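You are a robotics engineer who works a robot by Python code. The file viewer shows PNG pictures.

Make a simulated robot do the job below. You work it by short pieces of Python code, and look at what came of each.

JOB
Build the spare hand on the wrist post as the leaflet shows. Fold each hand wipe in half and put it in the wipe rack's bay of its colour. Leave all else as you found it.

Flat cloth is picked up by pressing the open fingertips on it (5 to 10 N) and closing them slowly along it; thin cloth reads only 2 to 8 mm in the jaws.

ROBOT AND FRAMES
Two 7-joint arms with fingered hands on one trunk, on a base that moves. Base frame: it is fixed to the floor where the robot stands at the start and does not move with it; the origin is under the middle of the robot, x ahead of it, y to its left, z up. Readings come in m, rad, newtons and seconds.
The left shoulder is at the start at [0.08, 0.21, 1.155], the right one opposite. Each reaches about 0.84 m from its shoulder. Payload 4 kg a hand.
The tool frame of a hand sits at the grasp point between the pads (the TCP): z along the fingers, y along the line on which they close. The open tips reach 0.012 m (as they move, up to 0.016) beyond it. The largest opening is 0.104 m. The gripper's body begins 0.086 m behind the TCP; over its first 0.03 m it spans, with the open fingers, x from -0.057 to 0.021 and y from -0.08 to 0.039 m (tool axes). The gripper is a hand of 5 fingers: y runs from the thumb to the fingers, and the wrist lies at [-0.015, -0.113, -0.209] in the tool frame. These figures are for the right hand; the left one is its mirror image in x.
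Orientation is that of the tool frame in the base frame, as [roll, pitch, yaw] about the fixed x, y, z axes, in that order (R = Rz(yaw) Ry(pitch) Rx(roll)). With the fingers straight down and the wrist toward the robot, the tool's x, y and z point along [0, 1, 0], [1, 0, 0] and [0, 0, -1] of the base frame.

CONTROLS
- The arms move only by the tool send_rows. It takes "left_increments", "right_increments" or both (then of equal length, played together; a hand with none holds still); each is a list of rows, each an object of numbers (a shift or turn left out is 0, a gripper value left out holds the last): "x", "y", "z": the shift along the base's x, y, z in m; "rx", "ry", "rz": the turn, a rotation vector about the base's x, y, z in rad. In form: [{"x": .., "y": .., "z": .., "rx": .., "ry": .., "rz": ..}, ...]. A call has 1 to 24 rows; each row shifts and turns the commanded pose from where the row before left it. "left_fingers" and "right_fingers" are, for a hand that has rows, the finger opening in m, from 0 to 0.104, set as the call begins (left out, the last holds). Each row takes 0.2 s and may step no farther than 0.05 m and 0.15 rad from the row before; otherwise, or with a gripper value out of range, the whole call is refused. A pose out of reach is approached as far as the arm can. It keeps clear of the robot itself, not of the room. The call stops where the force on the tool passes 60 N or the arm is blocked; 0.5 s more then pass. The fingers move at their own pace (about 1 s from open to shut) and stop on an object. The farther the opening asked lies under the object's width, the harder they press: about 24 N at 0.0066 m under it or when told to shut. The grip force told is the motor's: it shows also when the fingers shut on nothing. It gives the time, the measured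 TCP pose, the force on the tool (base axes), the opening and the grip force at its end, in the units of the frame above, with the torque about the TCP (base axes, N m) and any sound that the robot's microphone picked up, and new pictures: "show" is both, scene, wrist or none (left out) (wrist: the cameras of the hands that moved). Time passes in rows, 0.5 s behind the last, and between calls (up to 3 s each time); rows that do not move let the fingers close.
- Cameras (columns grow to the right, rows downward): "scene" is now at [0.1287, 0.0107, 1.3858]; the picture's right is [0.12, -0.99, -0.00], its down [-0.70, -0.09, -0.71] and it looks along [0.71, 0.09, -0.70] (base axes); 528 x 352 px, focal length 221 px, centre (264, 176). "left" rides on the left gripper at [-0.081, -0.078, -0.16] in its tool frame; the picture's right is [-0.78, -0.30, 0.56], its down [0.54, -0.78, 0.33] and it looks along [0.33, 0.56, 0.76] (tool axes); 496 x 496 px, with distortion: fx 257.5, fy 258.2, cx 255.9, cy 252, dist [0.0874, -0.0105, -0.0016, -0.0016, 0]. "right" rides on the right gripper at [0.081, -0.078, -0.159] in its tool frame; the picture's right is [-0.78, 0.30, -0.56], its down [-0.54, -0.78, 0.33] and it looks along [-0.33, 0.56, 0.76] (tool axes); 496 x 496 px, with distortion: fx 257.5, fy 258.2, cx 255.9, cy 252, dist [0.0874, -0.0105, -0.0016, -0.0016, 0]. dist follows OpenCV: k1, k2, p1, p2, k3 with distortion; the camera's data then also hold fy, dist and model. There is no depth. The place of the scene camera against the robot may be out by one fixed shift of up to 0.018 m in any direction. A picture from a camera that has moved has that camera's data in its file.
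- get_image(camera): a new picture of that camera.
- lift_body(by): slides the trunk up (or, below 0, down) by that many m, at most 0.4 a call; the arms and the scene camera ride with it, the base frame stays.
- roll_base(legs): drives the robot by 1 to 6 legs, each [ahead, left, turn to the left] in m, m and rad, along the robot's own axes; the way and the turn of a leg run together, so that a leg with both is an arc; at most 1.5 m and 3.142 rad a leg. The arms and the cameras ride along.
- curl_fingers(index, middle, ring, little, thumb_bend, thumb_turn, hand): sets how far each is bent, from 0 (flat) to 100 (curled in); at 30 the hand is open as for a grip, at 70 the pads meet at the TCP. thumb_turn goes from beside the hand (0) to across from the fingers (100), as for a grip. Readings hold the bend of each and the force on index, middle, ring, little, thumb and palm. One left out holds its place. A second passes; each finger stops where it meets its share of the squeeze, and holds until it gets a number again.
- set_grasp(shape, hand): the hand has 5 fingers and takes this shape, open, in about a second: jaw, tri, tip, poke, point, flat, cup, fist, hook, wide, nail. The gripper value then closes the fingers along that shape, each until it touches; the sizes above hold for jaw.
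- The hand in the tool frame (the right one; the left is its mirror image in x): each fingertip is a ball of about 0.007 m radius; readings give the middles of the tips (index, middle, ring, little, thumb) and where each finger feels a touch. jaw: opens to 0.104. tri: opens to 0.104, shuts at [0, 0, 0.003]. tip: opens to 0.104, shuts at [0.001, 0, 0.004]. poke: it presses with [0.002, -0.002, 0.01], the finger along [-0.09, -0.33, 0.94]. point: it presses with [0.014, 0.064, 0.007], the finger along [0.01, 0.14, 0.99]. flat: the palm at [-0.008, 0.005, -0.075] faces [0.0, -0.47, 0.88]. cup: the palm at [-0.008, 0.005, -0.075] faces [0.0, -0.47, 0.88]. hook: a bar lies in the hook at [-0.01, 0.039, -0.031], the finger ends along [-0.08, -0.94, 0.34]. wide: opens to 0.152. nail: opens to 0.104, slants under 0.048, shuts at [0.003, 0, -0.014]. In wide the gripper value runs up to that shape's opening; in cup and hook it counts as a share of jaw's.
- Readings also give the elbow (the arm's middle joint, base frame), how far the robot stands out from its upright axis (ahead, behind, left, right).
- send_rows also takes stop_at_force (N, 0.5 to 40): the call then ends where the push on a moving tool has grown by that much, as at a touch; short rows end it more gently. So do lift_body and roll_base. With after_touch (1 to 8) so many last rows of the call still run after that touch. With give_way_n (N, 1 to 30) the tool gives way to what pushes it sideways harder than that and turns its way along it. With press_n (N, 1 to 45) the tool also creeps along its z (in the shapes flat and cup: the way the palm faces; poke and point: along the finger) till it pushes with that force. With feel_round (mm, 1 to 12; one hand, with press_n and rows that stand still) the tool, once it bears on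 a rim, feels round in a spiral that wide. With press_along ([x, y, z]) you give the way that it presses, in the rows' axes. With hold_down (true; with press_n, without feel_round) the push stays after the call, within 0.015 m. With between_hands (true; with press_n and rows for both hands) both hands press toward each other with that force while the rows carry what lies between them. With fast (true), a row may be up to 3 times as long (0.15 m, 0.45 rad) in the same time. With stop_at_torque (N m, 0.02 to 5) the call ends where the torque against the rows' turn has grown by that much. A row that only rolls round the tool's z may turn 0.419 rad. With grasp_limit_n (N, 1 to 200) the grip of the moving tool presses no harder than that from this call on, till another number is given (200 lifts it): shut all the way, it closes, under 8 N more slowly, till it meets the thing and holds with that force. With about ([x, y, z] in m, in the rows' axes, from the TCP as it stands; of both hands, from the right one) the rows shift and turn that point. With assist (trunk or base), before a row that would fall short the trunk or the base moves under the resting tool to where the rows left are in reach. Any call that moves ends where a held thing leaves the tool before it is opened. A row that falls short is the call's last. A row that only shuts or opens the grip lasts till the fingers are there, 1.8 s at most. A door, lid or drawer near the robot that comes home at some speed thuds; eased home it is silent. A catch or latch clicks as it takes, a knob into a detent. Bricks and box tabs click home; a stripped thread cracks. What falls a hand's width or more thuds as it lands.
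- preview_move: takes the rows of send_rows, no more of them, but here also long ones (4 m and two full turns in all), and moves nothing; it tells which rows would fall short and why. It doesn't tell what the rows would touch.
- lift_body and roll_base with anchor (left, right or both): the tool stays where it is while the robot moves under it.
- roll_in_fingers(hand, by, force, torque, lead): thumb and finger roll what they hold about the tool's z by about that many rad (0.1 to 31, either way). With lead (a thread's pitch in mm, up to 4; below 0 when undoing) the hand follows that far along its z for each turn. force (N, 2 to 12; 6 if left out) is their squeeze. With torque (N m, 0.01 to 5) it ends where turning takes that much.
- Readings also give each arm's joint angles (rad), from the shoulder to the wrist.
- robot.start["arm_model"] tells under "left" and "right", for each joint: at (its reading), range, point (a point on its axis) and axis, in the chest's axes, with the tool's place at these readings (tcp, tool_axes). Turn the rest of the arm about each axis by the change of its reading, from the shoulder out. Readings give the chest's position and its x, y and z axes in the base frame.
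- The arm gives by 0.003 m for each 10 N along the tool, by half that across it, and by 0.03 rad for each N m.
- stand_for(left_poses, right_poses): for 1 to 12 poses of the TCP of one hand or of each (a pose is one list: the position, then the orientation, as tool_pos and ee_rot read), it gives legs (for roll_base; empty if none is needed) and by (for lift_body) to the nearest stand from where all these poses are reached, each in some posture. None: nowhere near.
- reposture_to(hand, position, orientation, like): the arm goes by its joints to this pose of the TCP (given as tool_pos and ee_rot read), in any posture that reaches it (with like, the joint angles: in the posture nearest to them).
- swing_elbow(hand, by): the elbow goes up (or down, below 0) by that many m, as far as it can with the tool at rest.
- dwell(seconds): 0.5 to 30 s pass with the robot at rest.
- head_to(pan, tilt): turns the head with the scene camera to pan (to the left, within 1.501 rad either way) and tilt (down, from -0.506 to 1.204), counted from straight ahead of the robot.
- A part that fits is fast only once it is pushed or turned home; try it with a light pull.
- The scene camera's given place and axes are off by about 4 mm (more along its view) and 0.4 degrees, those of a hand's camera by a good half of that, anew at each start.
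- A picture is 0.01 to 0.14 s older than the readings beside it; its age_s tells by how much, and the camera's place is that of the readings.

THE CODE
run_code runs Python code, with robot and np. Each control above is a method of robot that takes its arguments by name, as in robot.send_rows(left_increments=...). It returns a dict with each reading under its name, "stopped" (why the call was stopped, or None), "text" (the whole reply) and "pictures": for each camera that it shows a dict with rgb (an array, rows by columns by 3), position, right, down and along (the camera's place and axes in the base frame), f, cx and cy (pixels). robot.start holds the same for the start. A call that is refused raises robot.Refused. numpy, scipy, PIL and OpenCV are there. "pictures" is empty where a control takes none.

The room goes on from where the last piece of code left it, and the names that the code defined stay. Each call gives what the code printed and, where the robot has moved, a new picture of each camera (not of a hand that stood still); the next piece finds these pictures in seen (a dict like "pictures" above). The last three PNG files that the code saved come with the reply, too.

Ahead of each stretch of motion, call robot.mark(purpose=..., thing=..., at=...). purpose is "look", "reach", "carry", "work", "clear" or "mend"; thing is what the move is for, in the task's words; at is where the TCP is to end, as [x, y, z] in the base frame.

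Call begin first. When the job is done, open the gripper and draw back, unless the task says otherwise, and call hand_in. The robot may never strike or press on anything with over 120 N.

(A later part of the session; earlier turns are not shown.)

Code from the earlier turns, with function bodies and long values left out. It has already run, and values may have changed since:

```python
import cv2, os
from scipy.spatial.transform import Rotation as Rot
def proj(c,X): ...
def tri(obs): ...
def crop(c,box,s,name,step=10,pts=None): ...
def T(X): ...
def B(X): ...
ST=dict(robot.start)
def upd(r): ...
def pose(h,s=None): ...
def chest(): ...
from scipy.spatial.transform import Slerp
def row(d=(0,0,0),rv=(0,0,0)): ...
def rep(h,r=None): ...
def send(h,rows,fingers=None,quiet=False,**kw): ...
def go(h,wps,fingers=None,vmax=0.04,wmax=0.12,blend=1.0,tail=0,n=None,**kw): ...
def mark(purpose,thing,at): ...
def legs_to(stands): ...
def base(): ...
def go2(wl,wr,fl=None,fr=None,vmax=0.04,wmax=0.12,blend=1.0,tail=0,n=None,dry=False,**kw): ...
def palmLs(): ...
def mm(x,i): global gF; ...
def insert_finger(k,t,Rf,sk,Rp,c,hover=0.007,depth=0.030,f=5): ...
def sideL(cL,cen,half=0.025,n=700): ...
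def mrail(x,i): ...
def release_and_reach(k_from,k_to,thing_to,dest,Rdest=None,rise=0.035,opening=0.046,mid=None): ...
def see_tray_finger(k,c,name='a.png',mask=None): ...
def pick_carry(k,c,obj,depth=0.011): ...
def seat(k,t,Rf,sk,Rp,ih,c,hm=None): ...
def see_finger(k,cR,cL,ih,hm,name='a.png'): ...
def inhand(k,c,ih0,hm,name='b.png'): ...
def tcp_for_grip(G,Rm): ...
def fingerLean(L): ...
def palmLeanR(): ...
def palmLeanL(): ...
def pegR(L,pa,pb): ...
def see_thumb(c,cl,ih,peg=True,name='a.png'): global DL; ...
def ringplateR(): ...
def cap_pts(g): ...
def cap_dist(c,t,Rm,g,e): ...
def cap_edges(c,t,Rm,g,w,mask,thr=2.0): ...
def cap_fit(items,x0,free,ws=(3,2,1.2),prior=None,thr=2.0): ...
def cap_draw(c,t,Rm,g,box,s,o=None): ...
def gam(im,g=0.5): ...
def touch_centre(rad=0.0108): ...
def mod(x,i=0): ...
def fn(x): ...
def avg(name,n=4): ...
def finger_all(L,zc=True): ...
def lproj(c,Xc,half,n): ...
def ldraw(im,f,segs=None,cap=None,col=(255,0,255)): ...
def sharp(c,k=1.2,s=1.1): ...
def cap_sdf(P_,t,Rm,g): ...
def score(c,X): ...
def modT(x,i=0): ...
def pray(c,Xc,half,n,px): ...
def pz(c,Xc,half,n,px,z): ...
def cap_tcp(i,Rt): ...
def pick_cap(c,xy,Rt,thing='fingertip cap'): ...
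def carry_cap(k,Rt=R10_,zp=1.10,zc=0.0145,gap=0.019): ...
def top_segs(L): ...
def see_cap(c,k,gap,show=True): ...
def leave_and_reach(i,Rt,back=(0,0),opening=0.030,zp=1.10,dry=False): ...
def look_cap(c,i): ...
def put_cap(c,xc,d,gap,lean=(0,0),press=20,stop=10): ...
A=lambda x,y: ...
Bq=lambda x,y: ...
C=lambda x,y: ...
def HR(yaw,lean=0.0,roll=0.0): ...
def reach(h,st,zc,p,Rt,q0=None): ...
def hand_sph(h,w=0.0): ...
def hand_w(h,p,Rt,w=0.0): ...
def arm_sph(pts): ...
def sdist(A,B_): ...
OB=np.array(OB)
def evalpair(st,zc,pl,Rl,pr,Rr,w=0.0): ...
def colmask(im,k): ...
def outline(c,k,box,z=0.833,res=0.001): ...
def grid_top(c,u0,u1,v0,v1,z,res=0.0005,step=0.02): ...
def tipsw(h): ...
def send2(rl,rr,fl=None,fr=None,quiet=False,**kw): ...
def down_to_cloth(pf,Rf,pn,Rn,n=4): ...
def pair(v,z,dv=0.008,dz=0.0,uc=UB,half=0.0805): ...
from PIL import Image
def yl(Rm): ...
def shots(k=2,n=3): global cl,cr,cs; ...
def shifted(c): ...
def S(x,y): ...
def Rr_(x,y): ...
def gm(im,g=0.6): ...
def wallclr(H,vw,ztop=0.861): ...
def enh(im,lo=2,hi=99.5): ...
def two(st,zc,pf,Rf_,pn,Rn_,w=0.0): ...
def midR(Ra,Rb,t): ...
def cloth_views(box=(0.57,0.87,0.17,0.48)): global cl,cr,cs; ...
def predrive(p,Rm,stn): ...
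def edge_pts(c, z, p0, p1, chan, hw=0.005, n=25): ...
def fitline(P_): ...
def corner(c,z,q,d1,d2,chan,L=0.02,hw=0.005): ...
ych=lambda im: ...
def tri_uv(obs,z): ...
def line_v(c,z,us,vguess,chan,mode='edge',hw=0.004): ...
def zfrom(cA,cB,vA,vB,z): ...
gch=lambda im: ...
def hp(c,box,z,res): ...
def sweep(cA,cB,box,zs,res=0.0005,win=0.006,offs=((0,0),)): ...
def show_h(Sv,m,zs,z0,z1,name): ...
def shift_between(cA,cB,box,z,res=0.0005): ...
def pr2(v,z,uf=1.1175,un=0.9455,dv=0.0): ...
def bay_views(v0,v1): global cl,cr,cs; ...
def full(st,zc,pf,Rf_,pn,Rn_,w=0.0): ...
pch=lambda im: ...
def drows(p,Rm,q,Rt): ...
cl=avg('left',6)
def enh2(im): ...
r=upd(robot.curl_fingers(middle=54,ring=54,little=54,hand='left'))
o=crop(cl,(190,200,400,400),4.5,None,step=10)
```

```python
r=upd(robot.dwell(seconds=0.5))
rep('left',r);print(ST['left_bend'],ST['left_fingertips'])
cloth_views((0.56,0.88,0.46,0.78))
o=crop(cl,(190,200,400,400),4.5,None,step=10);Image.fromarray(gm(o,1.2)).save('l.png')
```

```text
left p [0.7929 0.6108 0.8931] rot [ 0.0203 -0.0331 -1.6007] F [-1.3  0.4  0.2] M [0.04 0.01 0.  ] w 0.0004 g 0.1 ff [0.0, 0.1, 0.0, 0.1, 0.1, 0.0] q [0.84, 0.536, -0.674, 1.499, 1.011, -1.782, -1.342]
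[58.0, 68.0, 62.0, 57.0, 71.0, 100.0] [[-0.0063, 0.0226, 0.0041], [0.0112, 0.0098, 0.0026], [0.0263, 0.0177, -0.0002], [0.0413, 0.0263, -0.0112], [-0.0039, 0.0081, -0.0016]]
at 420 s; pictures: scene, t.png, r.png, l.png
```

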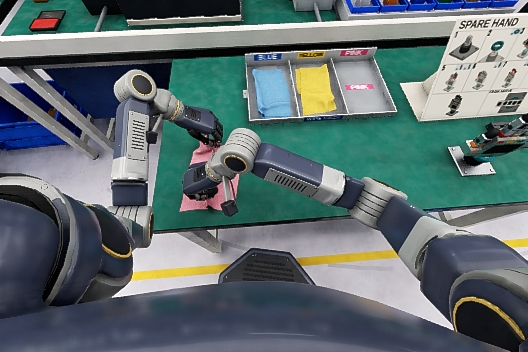

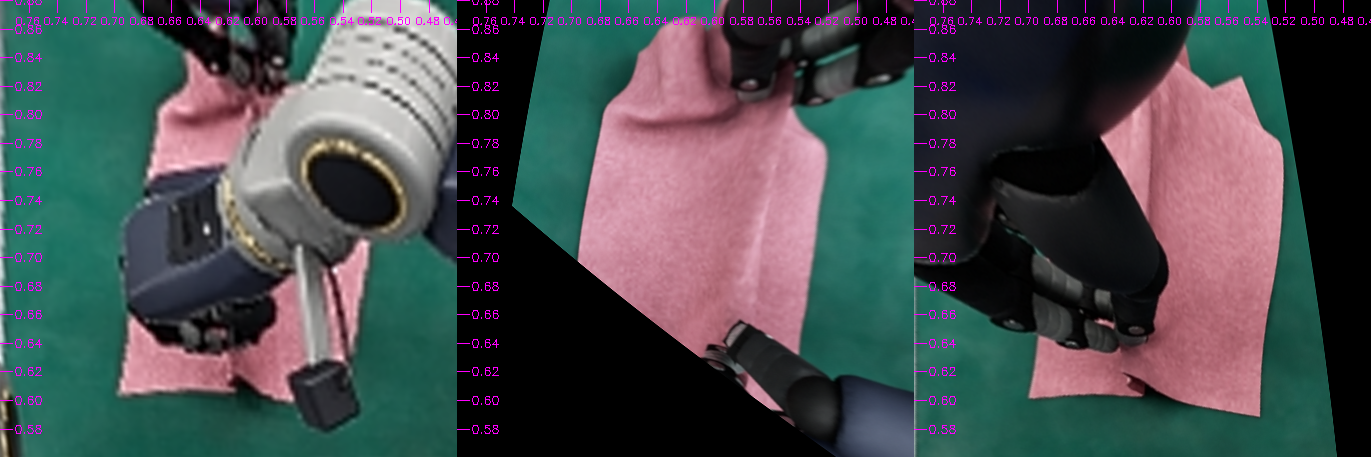

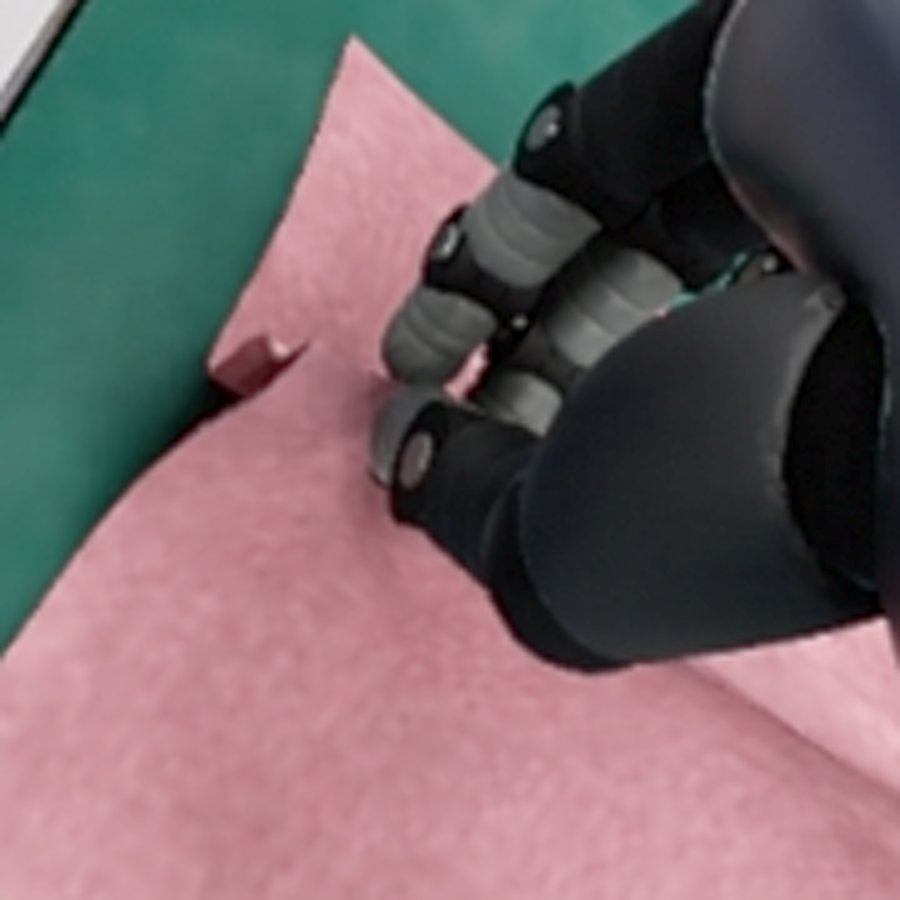

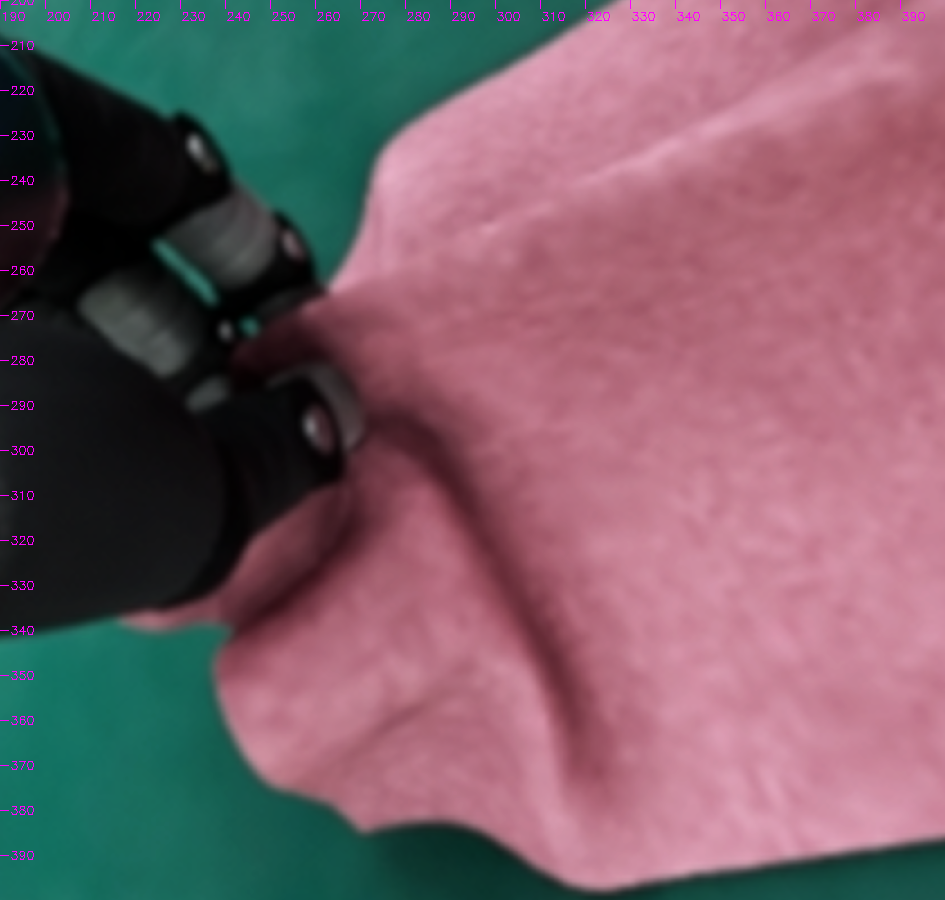

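```python
mark('work','pink hand wipe',[0.81,0.615,1.01])
wl=[([0.792,0.620,0.965],None),([0.80,0.615,1.01],None)]
wr=[([0.622,0.610,0.965],None),([0.630,0.600,1.01],None)]
r=go2(wl,wr,vmax=0.018,tail=1)
print(ST['left_bend'],ST['left_fingertips'])
shots()
```

```text
left p [0.7997 0.6146 1.0111] rot [ 0.0203 -0.0331 -1.6007] F [-0.4  0.3  0. ] M [-0.01  0.    0.03] w 0.0011 g 0.1 ff [0.0, 0.1, 0.1, 0.0, 0.0, 0.0] q [0.929, 0.88, -0.831, 1.581, 1.365, -1.819, -1.031]
right p [0.6298 0.5995 1.0091] rot [-0.0272 -0.0293  1.5562] F [-0.1  1.1 -0.2] M [-0.   -0.01  0.02] w 0.0014 g 16.2 ff [0.0, 0.1, 0.0, 0.0, 0.0, 0.0] q [-0.208, 0.934, -0.993, 1.649, 1.016, -1.443, -0.265]
  >> left joints allow a turn about the tool's z of: [2.269, -1.92]
  >> right joints allow a turn about the tool's z of: [1.571, -2.618]
[59.0, 54.0, 54.0, 54.0, 74.0, 100.0] [[-0.006, 0.0215, 0.0036], [0.0106, 0.028, 0.0043], [0.0284, 0.029, -0.0002], [0.0422, 0.0302, -0.0123], [-0.0006, 0.008, -0.0007]]
at 423 s; pictures: scene, right, left, s.png, l.png, r.png
```

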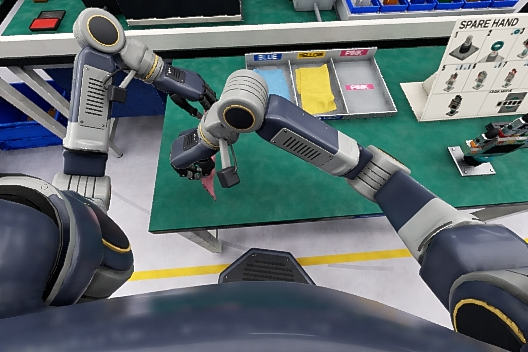

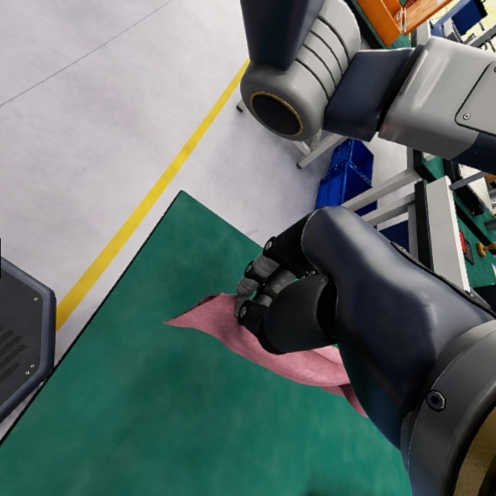

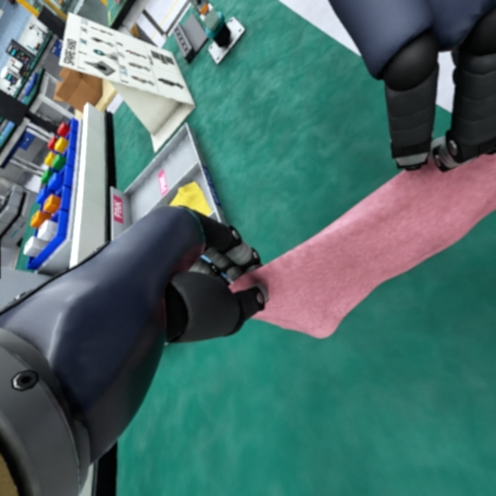

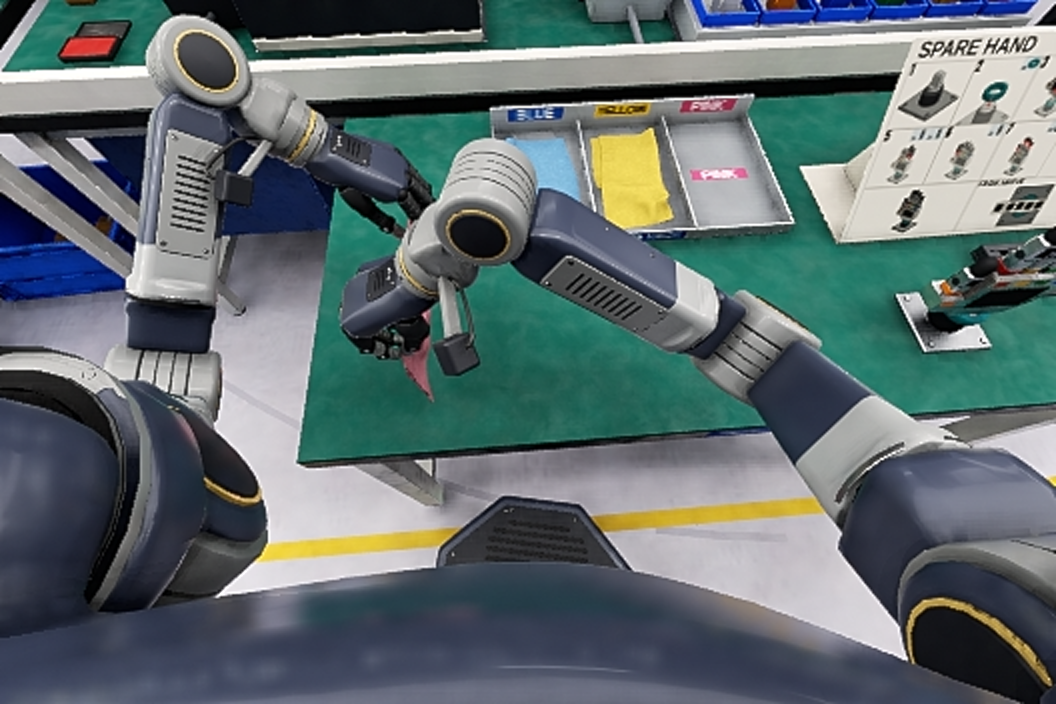

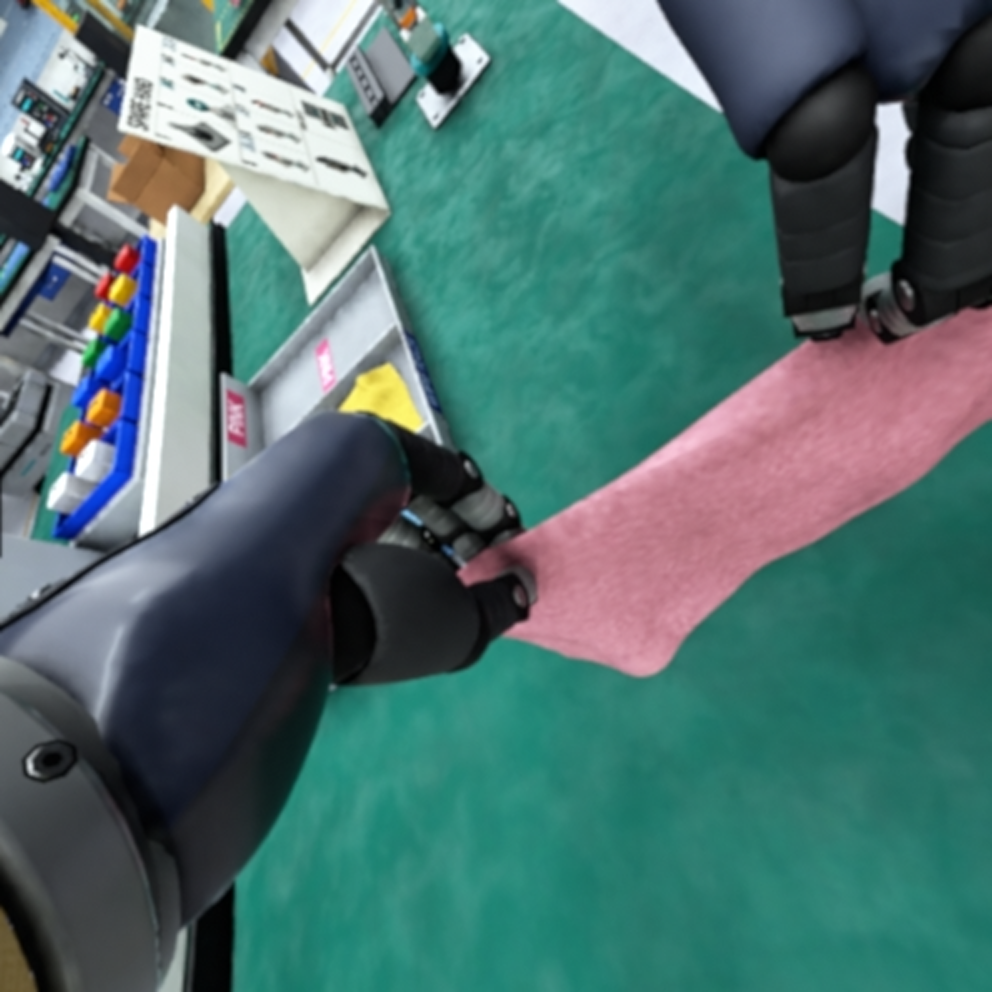

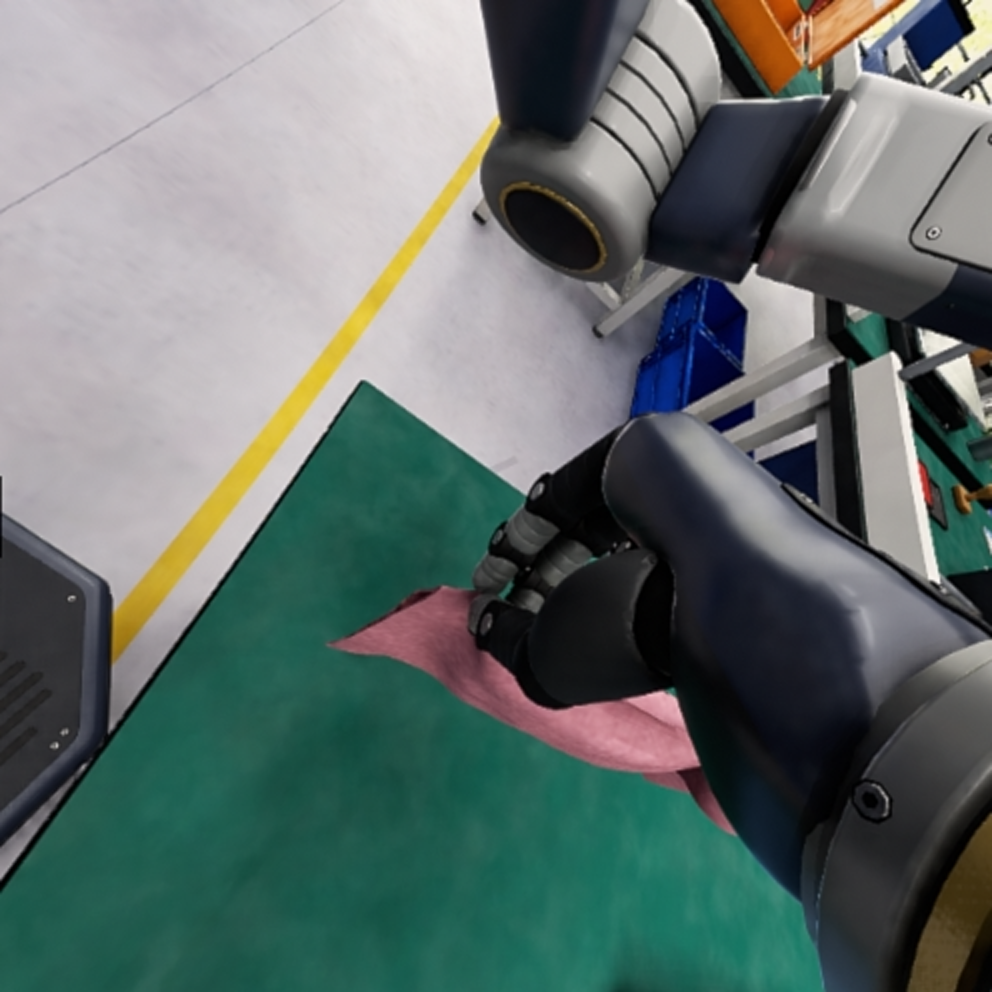

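```python
cl=avg('left',10);cr=avg('right',10)
o=crop(cl,(210,240,410,360),5.5,None,step=10);Image.fromarray(gm(o,1.2)).save('l.png')
o=crop(cr,(260,320,400,440),7.5,None,step=10);Image.fromarray(gm(o,0.9)).save('r.png')
print(T(cl['position']),T(cr['position']))
for n,P_ in dict(farpinch=(0.796,0.600,1.01),far_top=(0.843,0.60,1.02),far_bottom=(0.843,0.60,0.90),under_pinch=(0.796,0.60,0.90),mid_bottom=(0.72,0.60,0.895),near_bottom=(0.603,0.60,0.895)).items():
    print(n,proj(cl,B(P_)).round(0),proj(cr,B(P_)).round(0))
```

```text
[0.7168 0.6968 1.1645] [0.5426 0.5219 1.1671]
farpinch [257. 279.] [385. 381.]
far_top [205. 308.] [425. 401.]
far_bottom [282. 325.] [327. 389.]
under_pinch [316. 304.] [302. 375.]
mid_bottom [383. 267.] [254. 351.]
near_bottom [526. 185.] [168. 307.]
at 423 s; pictures: l.png, r.png
```

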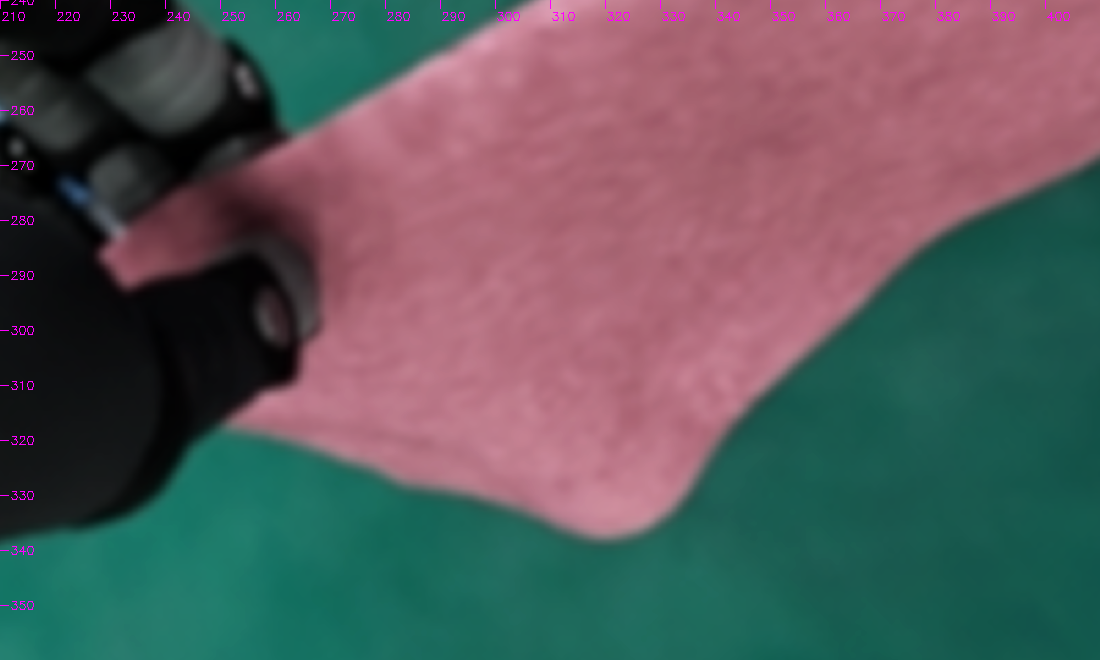

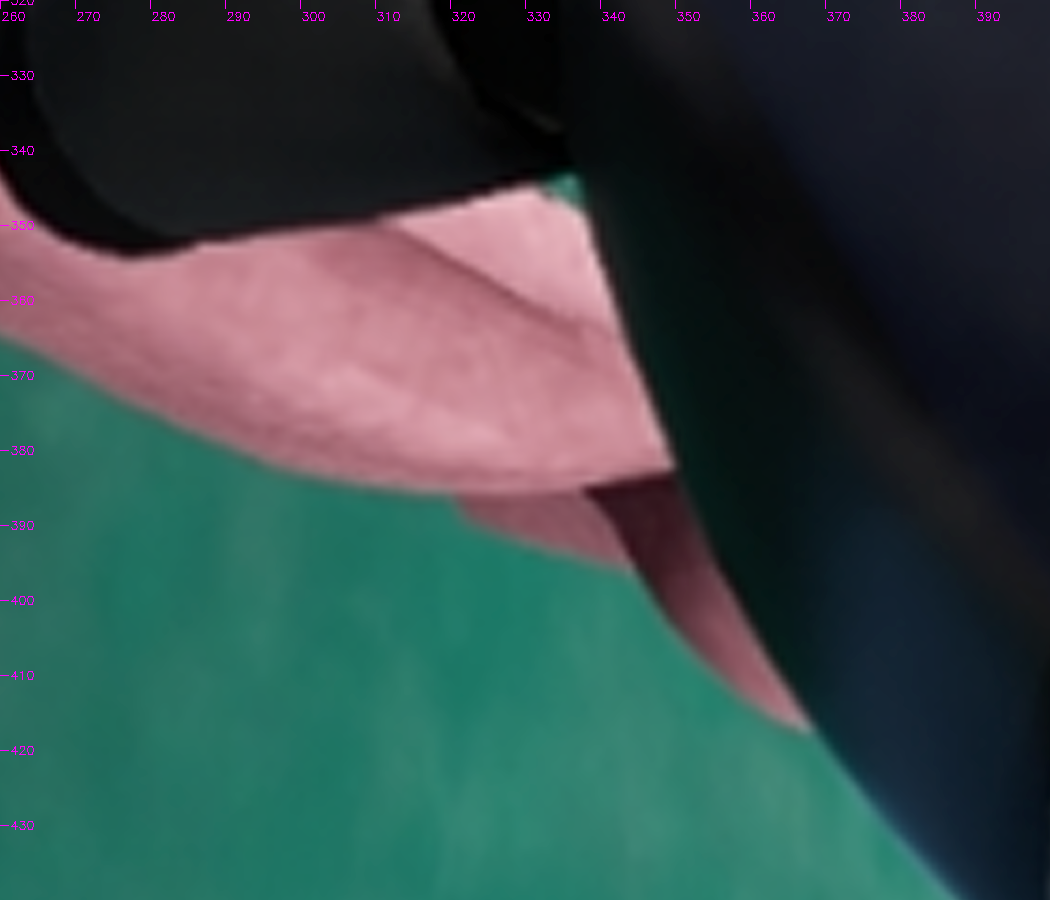

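```python
OB=np.r_[OB,[[1.01,v,1.092,0.008] for v in np.arange(-0.11,-0.3,-0.025)],[[0.995,v,1.06,0.008] for v in np.arange(-0.11,-0.3,-0.025)]]
offL=np.array([-0.0033,0.0147,0.001]);offR=np.array([0.003,0.001,0.002])
def tcp_for(pinch,Rm,off): return np.array(pinch)-Rm@off
pl,Rl=pose('left');pr,Rr=pose('right');print(pl+Rl@offL,pr+Rr@offR,np.linalg.norm(pl+Rl@offL-pr-Rr@offR))
def poses(vf,vn,z,ro,leanf=0.36,yawf=-1.58,leann=0.08,yawn=1.40,uf=1.116,sep=0.170):
    Rf_=HR(yawf,leanf,ro);Rn_=HR(yawn,leann,ro)
    un=uf-np.sqrt(sep**2-(vf-vn)**2)
    return tcp_for([uf,vf,z],Rf_,offL),Rf_,tcp_for([un,vn,z],Rn_,offR),Rn_
for st_ in [(0.37,0.21,-0.47),(0.37,0.19,-0.45),(0.37,0.17,-0.42),(0.375,0.18,-0.40)]:
    print(st_)
    for vf,vn,z,ro in [(-0.075,-0.052,0.962,-0.45),(0.0,0.0,0.94,-0.35),(0.085,0.085,0.866,-0.1)]:
        print('  ',vn,full(st_,1.25,*poses(vf,vn,z,ro)))
```

```text
[0.796  0.6    1.0101] [0.6269 0.6005 1.007 ] 0.169092845199215
(0.37, 0.21, -0.47)
   -0.052 L e0.000 m0.04 d0.598 | R e0.000 m0.23 d0.590 elb[ 0.63 -0.09  1.19] | gap 0.021 | hand-leaf 0.024 arm-leaf 0.071 arm-built 0.106
   0.0 L e0.000 m0.40 d0.578 | R e0.000 m0.24 d0.589 elb[ 0.63 -0.07  1.18] | gap 0.044 | hand-leaf 0.052 arm-leaf 0.067 arm-built 0.103
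   0.085 L e0.000 m0.41 d0.576 | R e0.004 m0.00 d0.599 elb[ 0.63 -0.01  1.14] | gap 0.044 | hand-leaf 0.062 arm-leaf 0.062 arm-built 0.120
(0.37, 0.19, -0.45)
   -0.052 L e0.000 m0.14 d0.594 | R e0.000 m0.32 d0.584 elb[ 0.63 -0.11  1.19] | gap 0.021 | hand-leaf 0.024 arm-leaf 0.071 arm-built 0.092
   0.0 L e0.000 m0.42 d0.576 | R e0.000 m0.32 d0.584 elb[ 0.63 -0.09  1.17] | gap 0.044 | hand-leaf 0.052 arm-leaf 0.067 arm-built 0.087
   0.085 L e0.000 m0.42 d0.575 | R e0.002 m0.00 d0.599 elb[ 0.63 -0.02  1.14] | gap 0.044 | hand-leaf 0.062 arm-leaf 0.060 arm-built 0.111
(0.37, 0.17, -0.42)
   -0.052 L e0.000 m0.16 d0.593 | R e0.000 m0.41 d0.576 elb[ 0.64 -0.13  1.19] | gap 0.021 | hand-leaf 0.024 arm-leaf 0.071 arm-built 0.079
   0.0 L e0.000 m0.41 d0.576 | R e0.000 m0.40 d0.577 elb[ 0.64 -0.11  1.16] | gap 0.044 | hand-leaf 0.052 arm-leaf 0.067 arm-built 0.069
   0.085 L e0.000 m0.40 d0.577 | R e0.000 m0.08 d0.597 elb[ 0.63 -0.05  1.14] | gap 0.044 | hand-leaf 0.062 arm-leaf 0.059 arm-built 0.094
(0.375, 0.18, -0.4)
   -0.052 L e0.000 m0.09 d0.596 | R e0.000 m0.51 d0.567 elb[ 0.64 -0.14  1.19] | gap 0.021 | hand-leaf 0.024 arm-leaf 0.071 arm-built 0.074
   0.0 L e0.000 m0.39 d0.578 | R e0.000 m0.50 d0.568 elb[ 0.64 -0.12  1.16] | gap 0.044 | hand-leaf 0.052 arm-leaf 0.067 arm-built 0.060
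   0.085 L e0.000 m0.40 d0.578 | R e0.000 m0.27 d0.587 elb[ 0.63 -0.07  1.12] | gap 0.044 | hand-leaf 0.062 arm-leaf 0.059 arm-built 0.073
at 423 s; pictures: none, as the robot has not moved
```

```python
mark('carry','pink hand wipe',[1.118,0.098,0.866])
r=upd(robot.roll_base(legs=legs_to([(0.372,0.19,-0.44)])))
rep('left');rep('right',r);print(base(),chest()[0]);print('elbows',T(ST['left_elbow']),T(ST['right_elbow']));print(ST['left_bend'],ST['left_fingertips'])
cs=avg('scene',6);cl=avg('left',4);cr=avg('right',4)
CP1=dict(r=cr,l=cl,s=cs)
ims=[grid_top(c,0.84,1.21,-0.14,0.33,0.861,res=0.001) for c in (shifted(cs),cl,cr)]
Image.fromarray(np.concatenate(ims,1)).save('t.png')
Image.fromarray(cv2.resize(cs['rgb'],None,fx=2,fy=2,interpolation=cv2.INTER_CUBIC)).save('s.png')
```

```text
left p [0.8909 0.2156 1.0099] rot [ 0.0188 -0.0351 -1.8317] F [ 0.1 -0.9  0.1] M [0.05 0.   0.01] w 0.001 g 0.0 ff [0.0, 0.1, 0.1, 0.1, 0.0, 0.0] q [0.927, 0.878, -0.831, 1.583, 1.363, -1.819, -1.031]
right p [0.721  0.2392 1.0099] rot [-0.0289 -0.0261  1.3251] F [-0.3 -0.1  0.5] M [ 0.    0.   -0.01] w 0.0014 g 15.3 ff [0.0, 0.0, 0.0, 0.0, 0.1, 0.0] q [-0.206, 0.932, -0.993, 1.649, 1.016, -1.442, -0.265]
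[ 0.3744  0.1915 -0.432 ] [0.3767 0.1913 1.2524]
elbows [0.7224 0.471  1.0467] [ 0.585  -0.0964  1.0628]
[59.0, 54.0, 54.0, 54.0, 74.0, 100.0] [[-0.006, 0.0215, 0.0036], [0.0106, 0.028, 0.0043], [0.0284, 0.029, -0.0002], [0.0422, 0.0302, -0.0123], [-0.0006, 0.008, -0.0007]]
at 428 s; pictures: scene, right, left, t.png, s.png
```

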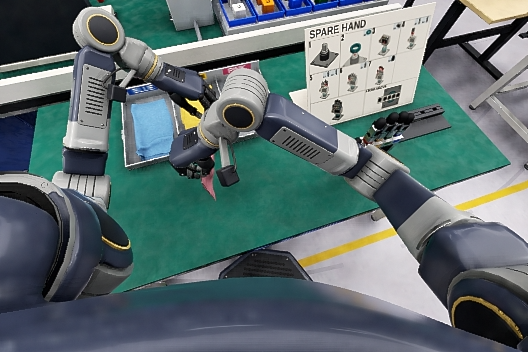

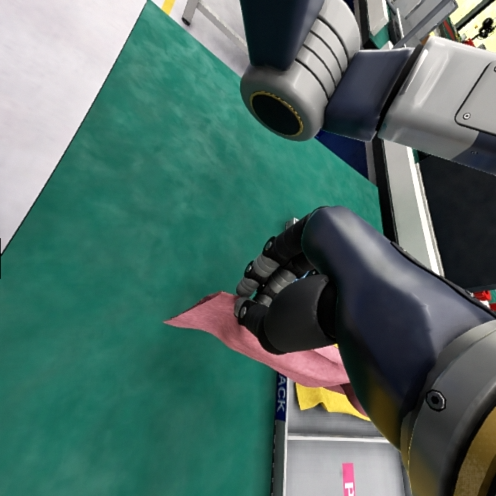

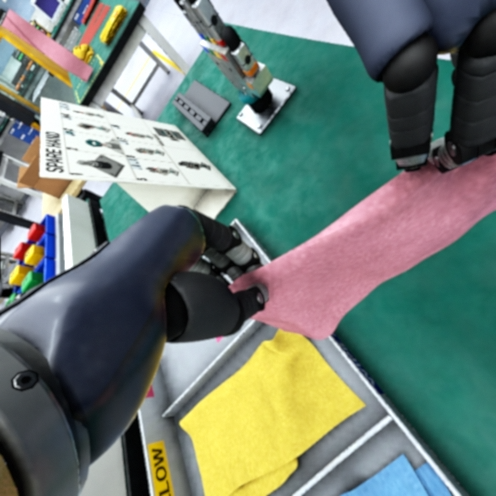

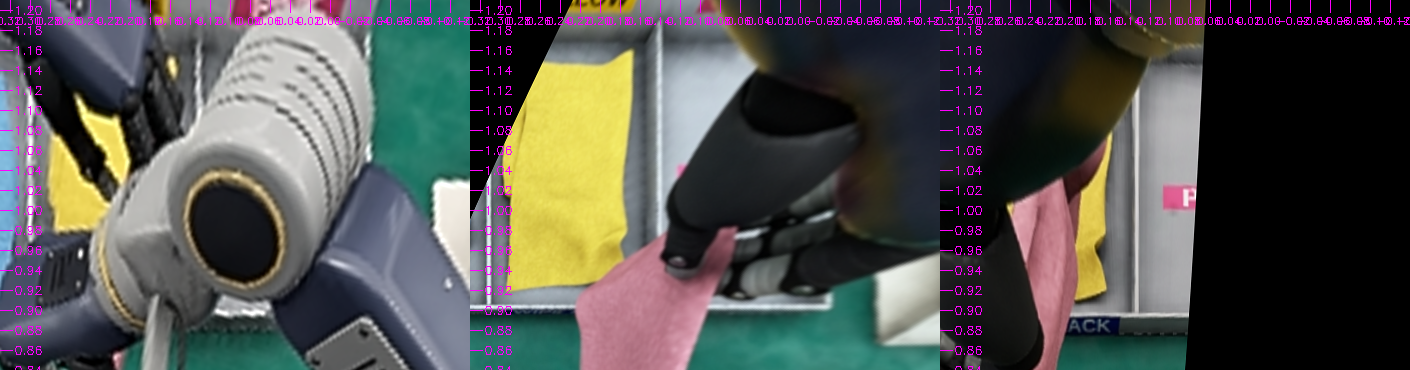

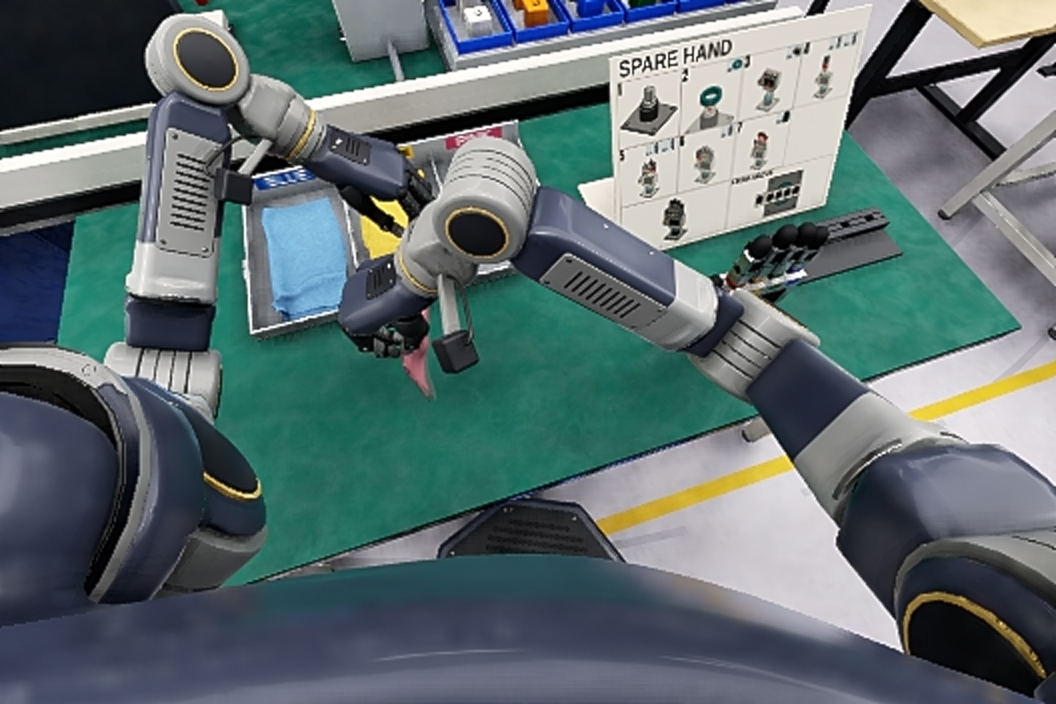

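```python
crop(cs,(295,18,325,42),20,'s.png',step=5);crop(cl,(25,85,75,125),14,'l.png',step=5)
def path_rows(wps,n,blend=0.8):
    pl,Rl=pose('left');pr,Rr=pose('right')
    # interpolate the pinch points, so that the cloth's span stays the same
    P0=[(pl+Rl@offL,Rl,pr+Rr@offR,Rr)]+[(w[0]+w[1]@offL,w[1],w[2]+w[3]@offR,w[3]) for w in wps]
    mid=np.array([(a[0]+a[2])/2 for a in P0]);dv=np.array([a[0]-a[2] for a in P0])
    S_=np.r_[0,np.cumsum(np.linalg.norm(np.diff(mid,axis=0),axis=1)+1e-4)];w=np.ones(n);w[0]=w[-1]=0.5
    s=np.r_[0,np.cumsum(w)]/w.sum()*S_[-1];ds=S_[-1]/w.sum()*blend
    f=lambda A_,x:np.stack([np.interp(x,S_,A_[:,k]) for k in range(3)],-1)
    SL=Slerp(S_,Rot.from_matrix(np.array([a[1] for a in P0])));SR=Slerp(S_,Rot.from_matrix(np.array([a[3] for a in P0])))
    out=[]
    for x in s:
        x=min(x,S_[-1]);b=min(ds,x,S_[-1]-x);m=f(mid,x+np.linspace(-b,b,9)).mean(0);d=f(dv,np.array([x]))[0]
        d*=np.interp(x,S_,np.linalg.norm(dv,axis=1))/np.linalg.norm(d);A_,B_=SL(x).as_matrix(),SR(x).as_matrix()
        out.append((m+d/2-A_@offL,A_,m-d/2-B_@offR,B_))
    mk=lambda i,j:[row(out[k+1][i]-out[k][i],Rot.from_matrix(out[k+1][j]@out[k][j].T).as_rotvec()) for k in range(n)]
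    return mk(0,1),mk(2,3),out
W1=[poses(0.165,0.178,1.015,-0.08,0.24,-1.68,0.06,1.37,uf=1.05,sep=0.169),poses(0.06,0.065,1.012,-0.28,uf=1.114,sep=0.169)]
rl,rr,out=path_rows(W1,10)
for o in out[::2]: print(np.round(o[2],3),full(base(),1.252,*o))
print(robot.preview_move(left_increments=rl,right_increments=rr)['text'][:100])
```

```text
[0.721 0.239 1.01 ] L e0.000 m0.37 d0.398 | R e0.000 m0.62 d0.380 elb[ 0.59 -0.11  1.08] | gap 0.074 | hand-leaf 0.337 arm-leaf 0.298 arm-built 0.065
[0.768 0.221 1.012] L e0.000 m0.35 d0.428 | R e0.000 m0.64 d0.418 elb[ 0.6  -0.12  1.1 ] | gap 0.067 | hand-leaf 0.296 arm-leaf 0.275 arm-built 0.056
[0.831 0.197 1.015] L e0.000 m0.48 d0.468 | R e0.000 m0.57 d0.471 elb[ 0.61 -0.09  1.1 ] | gap 0.059 | hand-leaf 0.246 arm-leaf 0.236 arm-built 0.063
[0.888 0.166 1.017] L e0.000 m0.57 d0.504 | R e0.000 m0.57 d0.521 elb[ 0.63 -0.08  1.13] | gap 0.052 | hand-leaf 0.201 arm-leaf 0.197 arm-built 0.072
[0.923 0.108 1.016] L e0.000 m0.72 d0.526 | R e0.000 m0.53 d0.550 elb[ 0.64 -0.08  1.16] | gap 0.045 | hand-leaf 0.155 arm-leaf 0.167 arm-built 0.083
[0.948 0.064 1.015] L e0.000 m0.72 d0.543 | R e0.000 m0.47 d0.572 elb[ 0.65 -0.09  1.2 ] | gap 0.039 | hand-leaf 0.120 arm-leaf 0.146 arm-built 0.103
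every row is in reach
left fingertips at the last pose, as now bent (base frame): [[1.089, 0.233, 1.
at 428 s; pictures: scene, s.png, l.png
```

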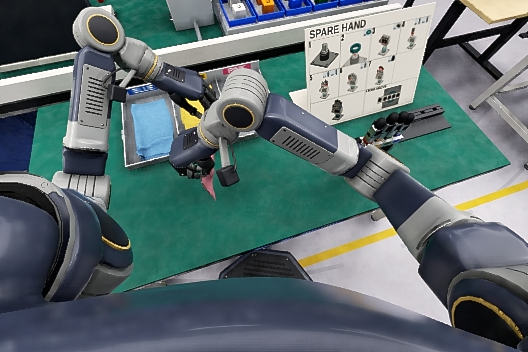

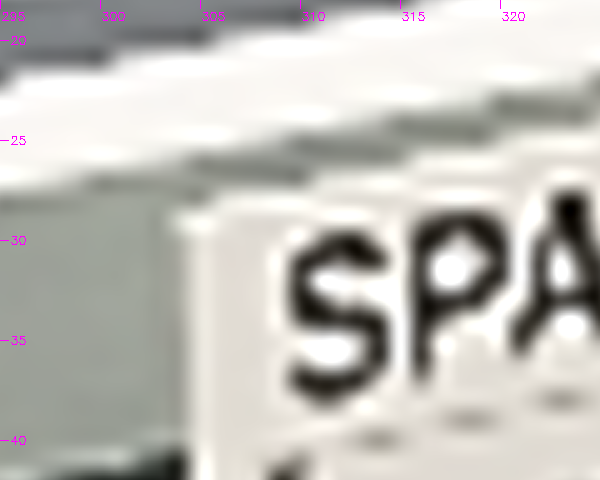

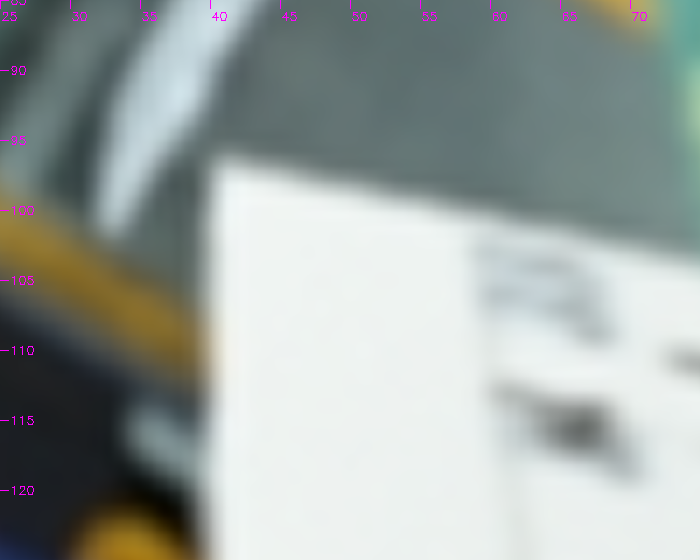

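```python
X,e=tri([(shifted(CP1['s']),303.6,28.3),(CP1['l'],40.5,178.5)]);print('leaflet top left',T(X),e)
r=send2(rl,rr)
print('elbows',T(ST['left_elbow']),T(ST['right_elbow']),chest()[0]);print(ST['left_bend'],ST['left_fingertips'])
shots()
```

```text
leaflet top left [ 1.0229 -0.1203  1.0881] [array([-0.2, -1.1]), array([ 2.5, -0.1])]
left p [1.119  0.0772 1.0079] rot [ 0.0578 -0.4908 -1.5014] F [ 0.7 -0.2 -0.1] M [-0.   -0.01 -0.02] w 0.001 g 0.1 ff [0.0, 0.0, 0.0, 0.0, 0.0, 0.1] q [0.456, 1.096, -0.621, 0.785, 1.314, -1.107, -1.363]
right p [0.9494 0.0672 1.0148] rot [-0.2844  0.134   1.3991] F [-0.2 -0.8 -0.7] M [ 0.01 -0.01  0.01] w 0.0014 g 16.1 ff [0.0, 0.1, 0.1, 0.0, 0.1, 0.1] q [-0.311, 1.388, -0.86, 0.538, 1.154, -1.473, -1.15]
  >> left joints allow a turn about the tool's z of: [0.524, -1.396]
  >> right joints allow a turn about the tool's z of: [2.793, -0.175]
elbows [0.7915 0.3678 1.1029] [ 0.6473 -0.0798  1.182 ] [0.3784 0.1917 1.2522]
[59.0, 54.0, 54.0, 54.0, 74.0, 100.0] [[-0.006, 0.0215, 0.0036], [0.0106, 0.028, 0.0043], [0.0284, 0.029, -0.0002], [0.0422, 0.0302, -0.0123], [-0.0006, 0.008, -0.0007]]
at 432 s; pictures: scene, right, left, s.png, l.png, r.png
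```

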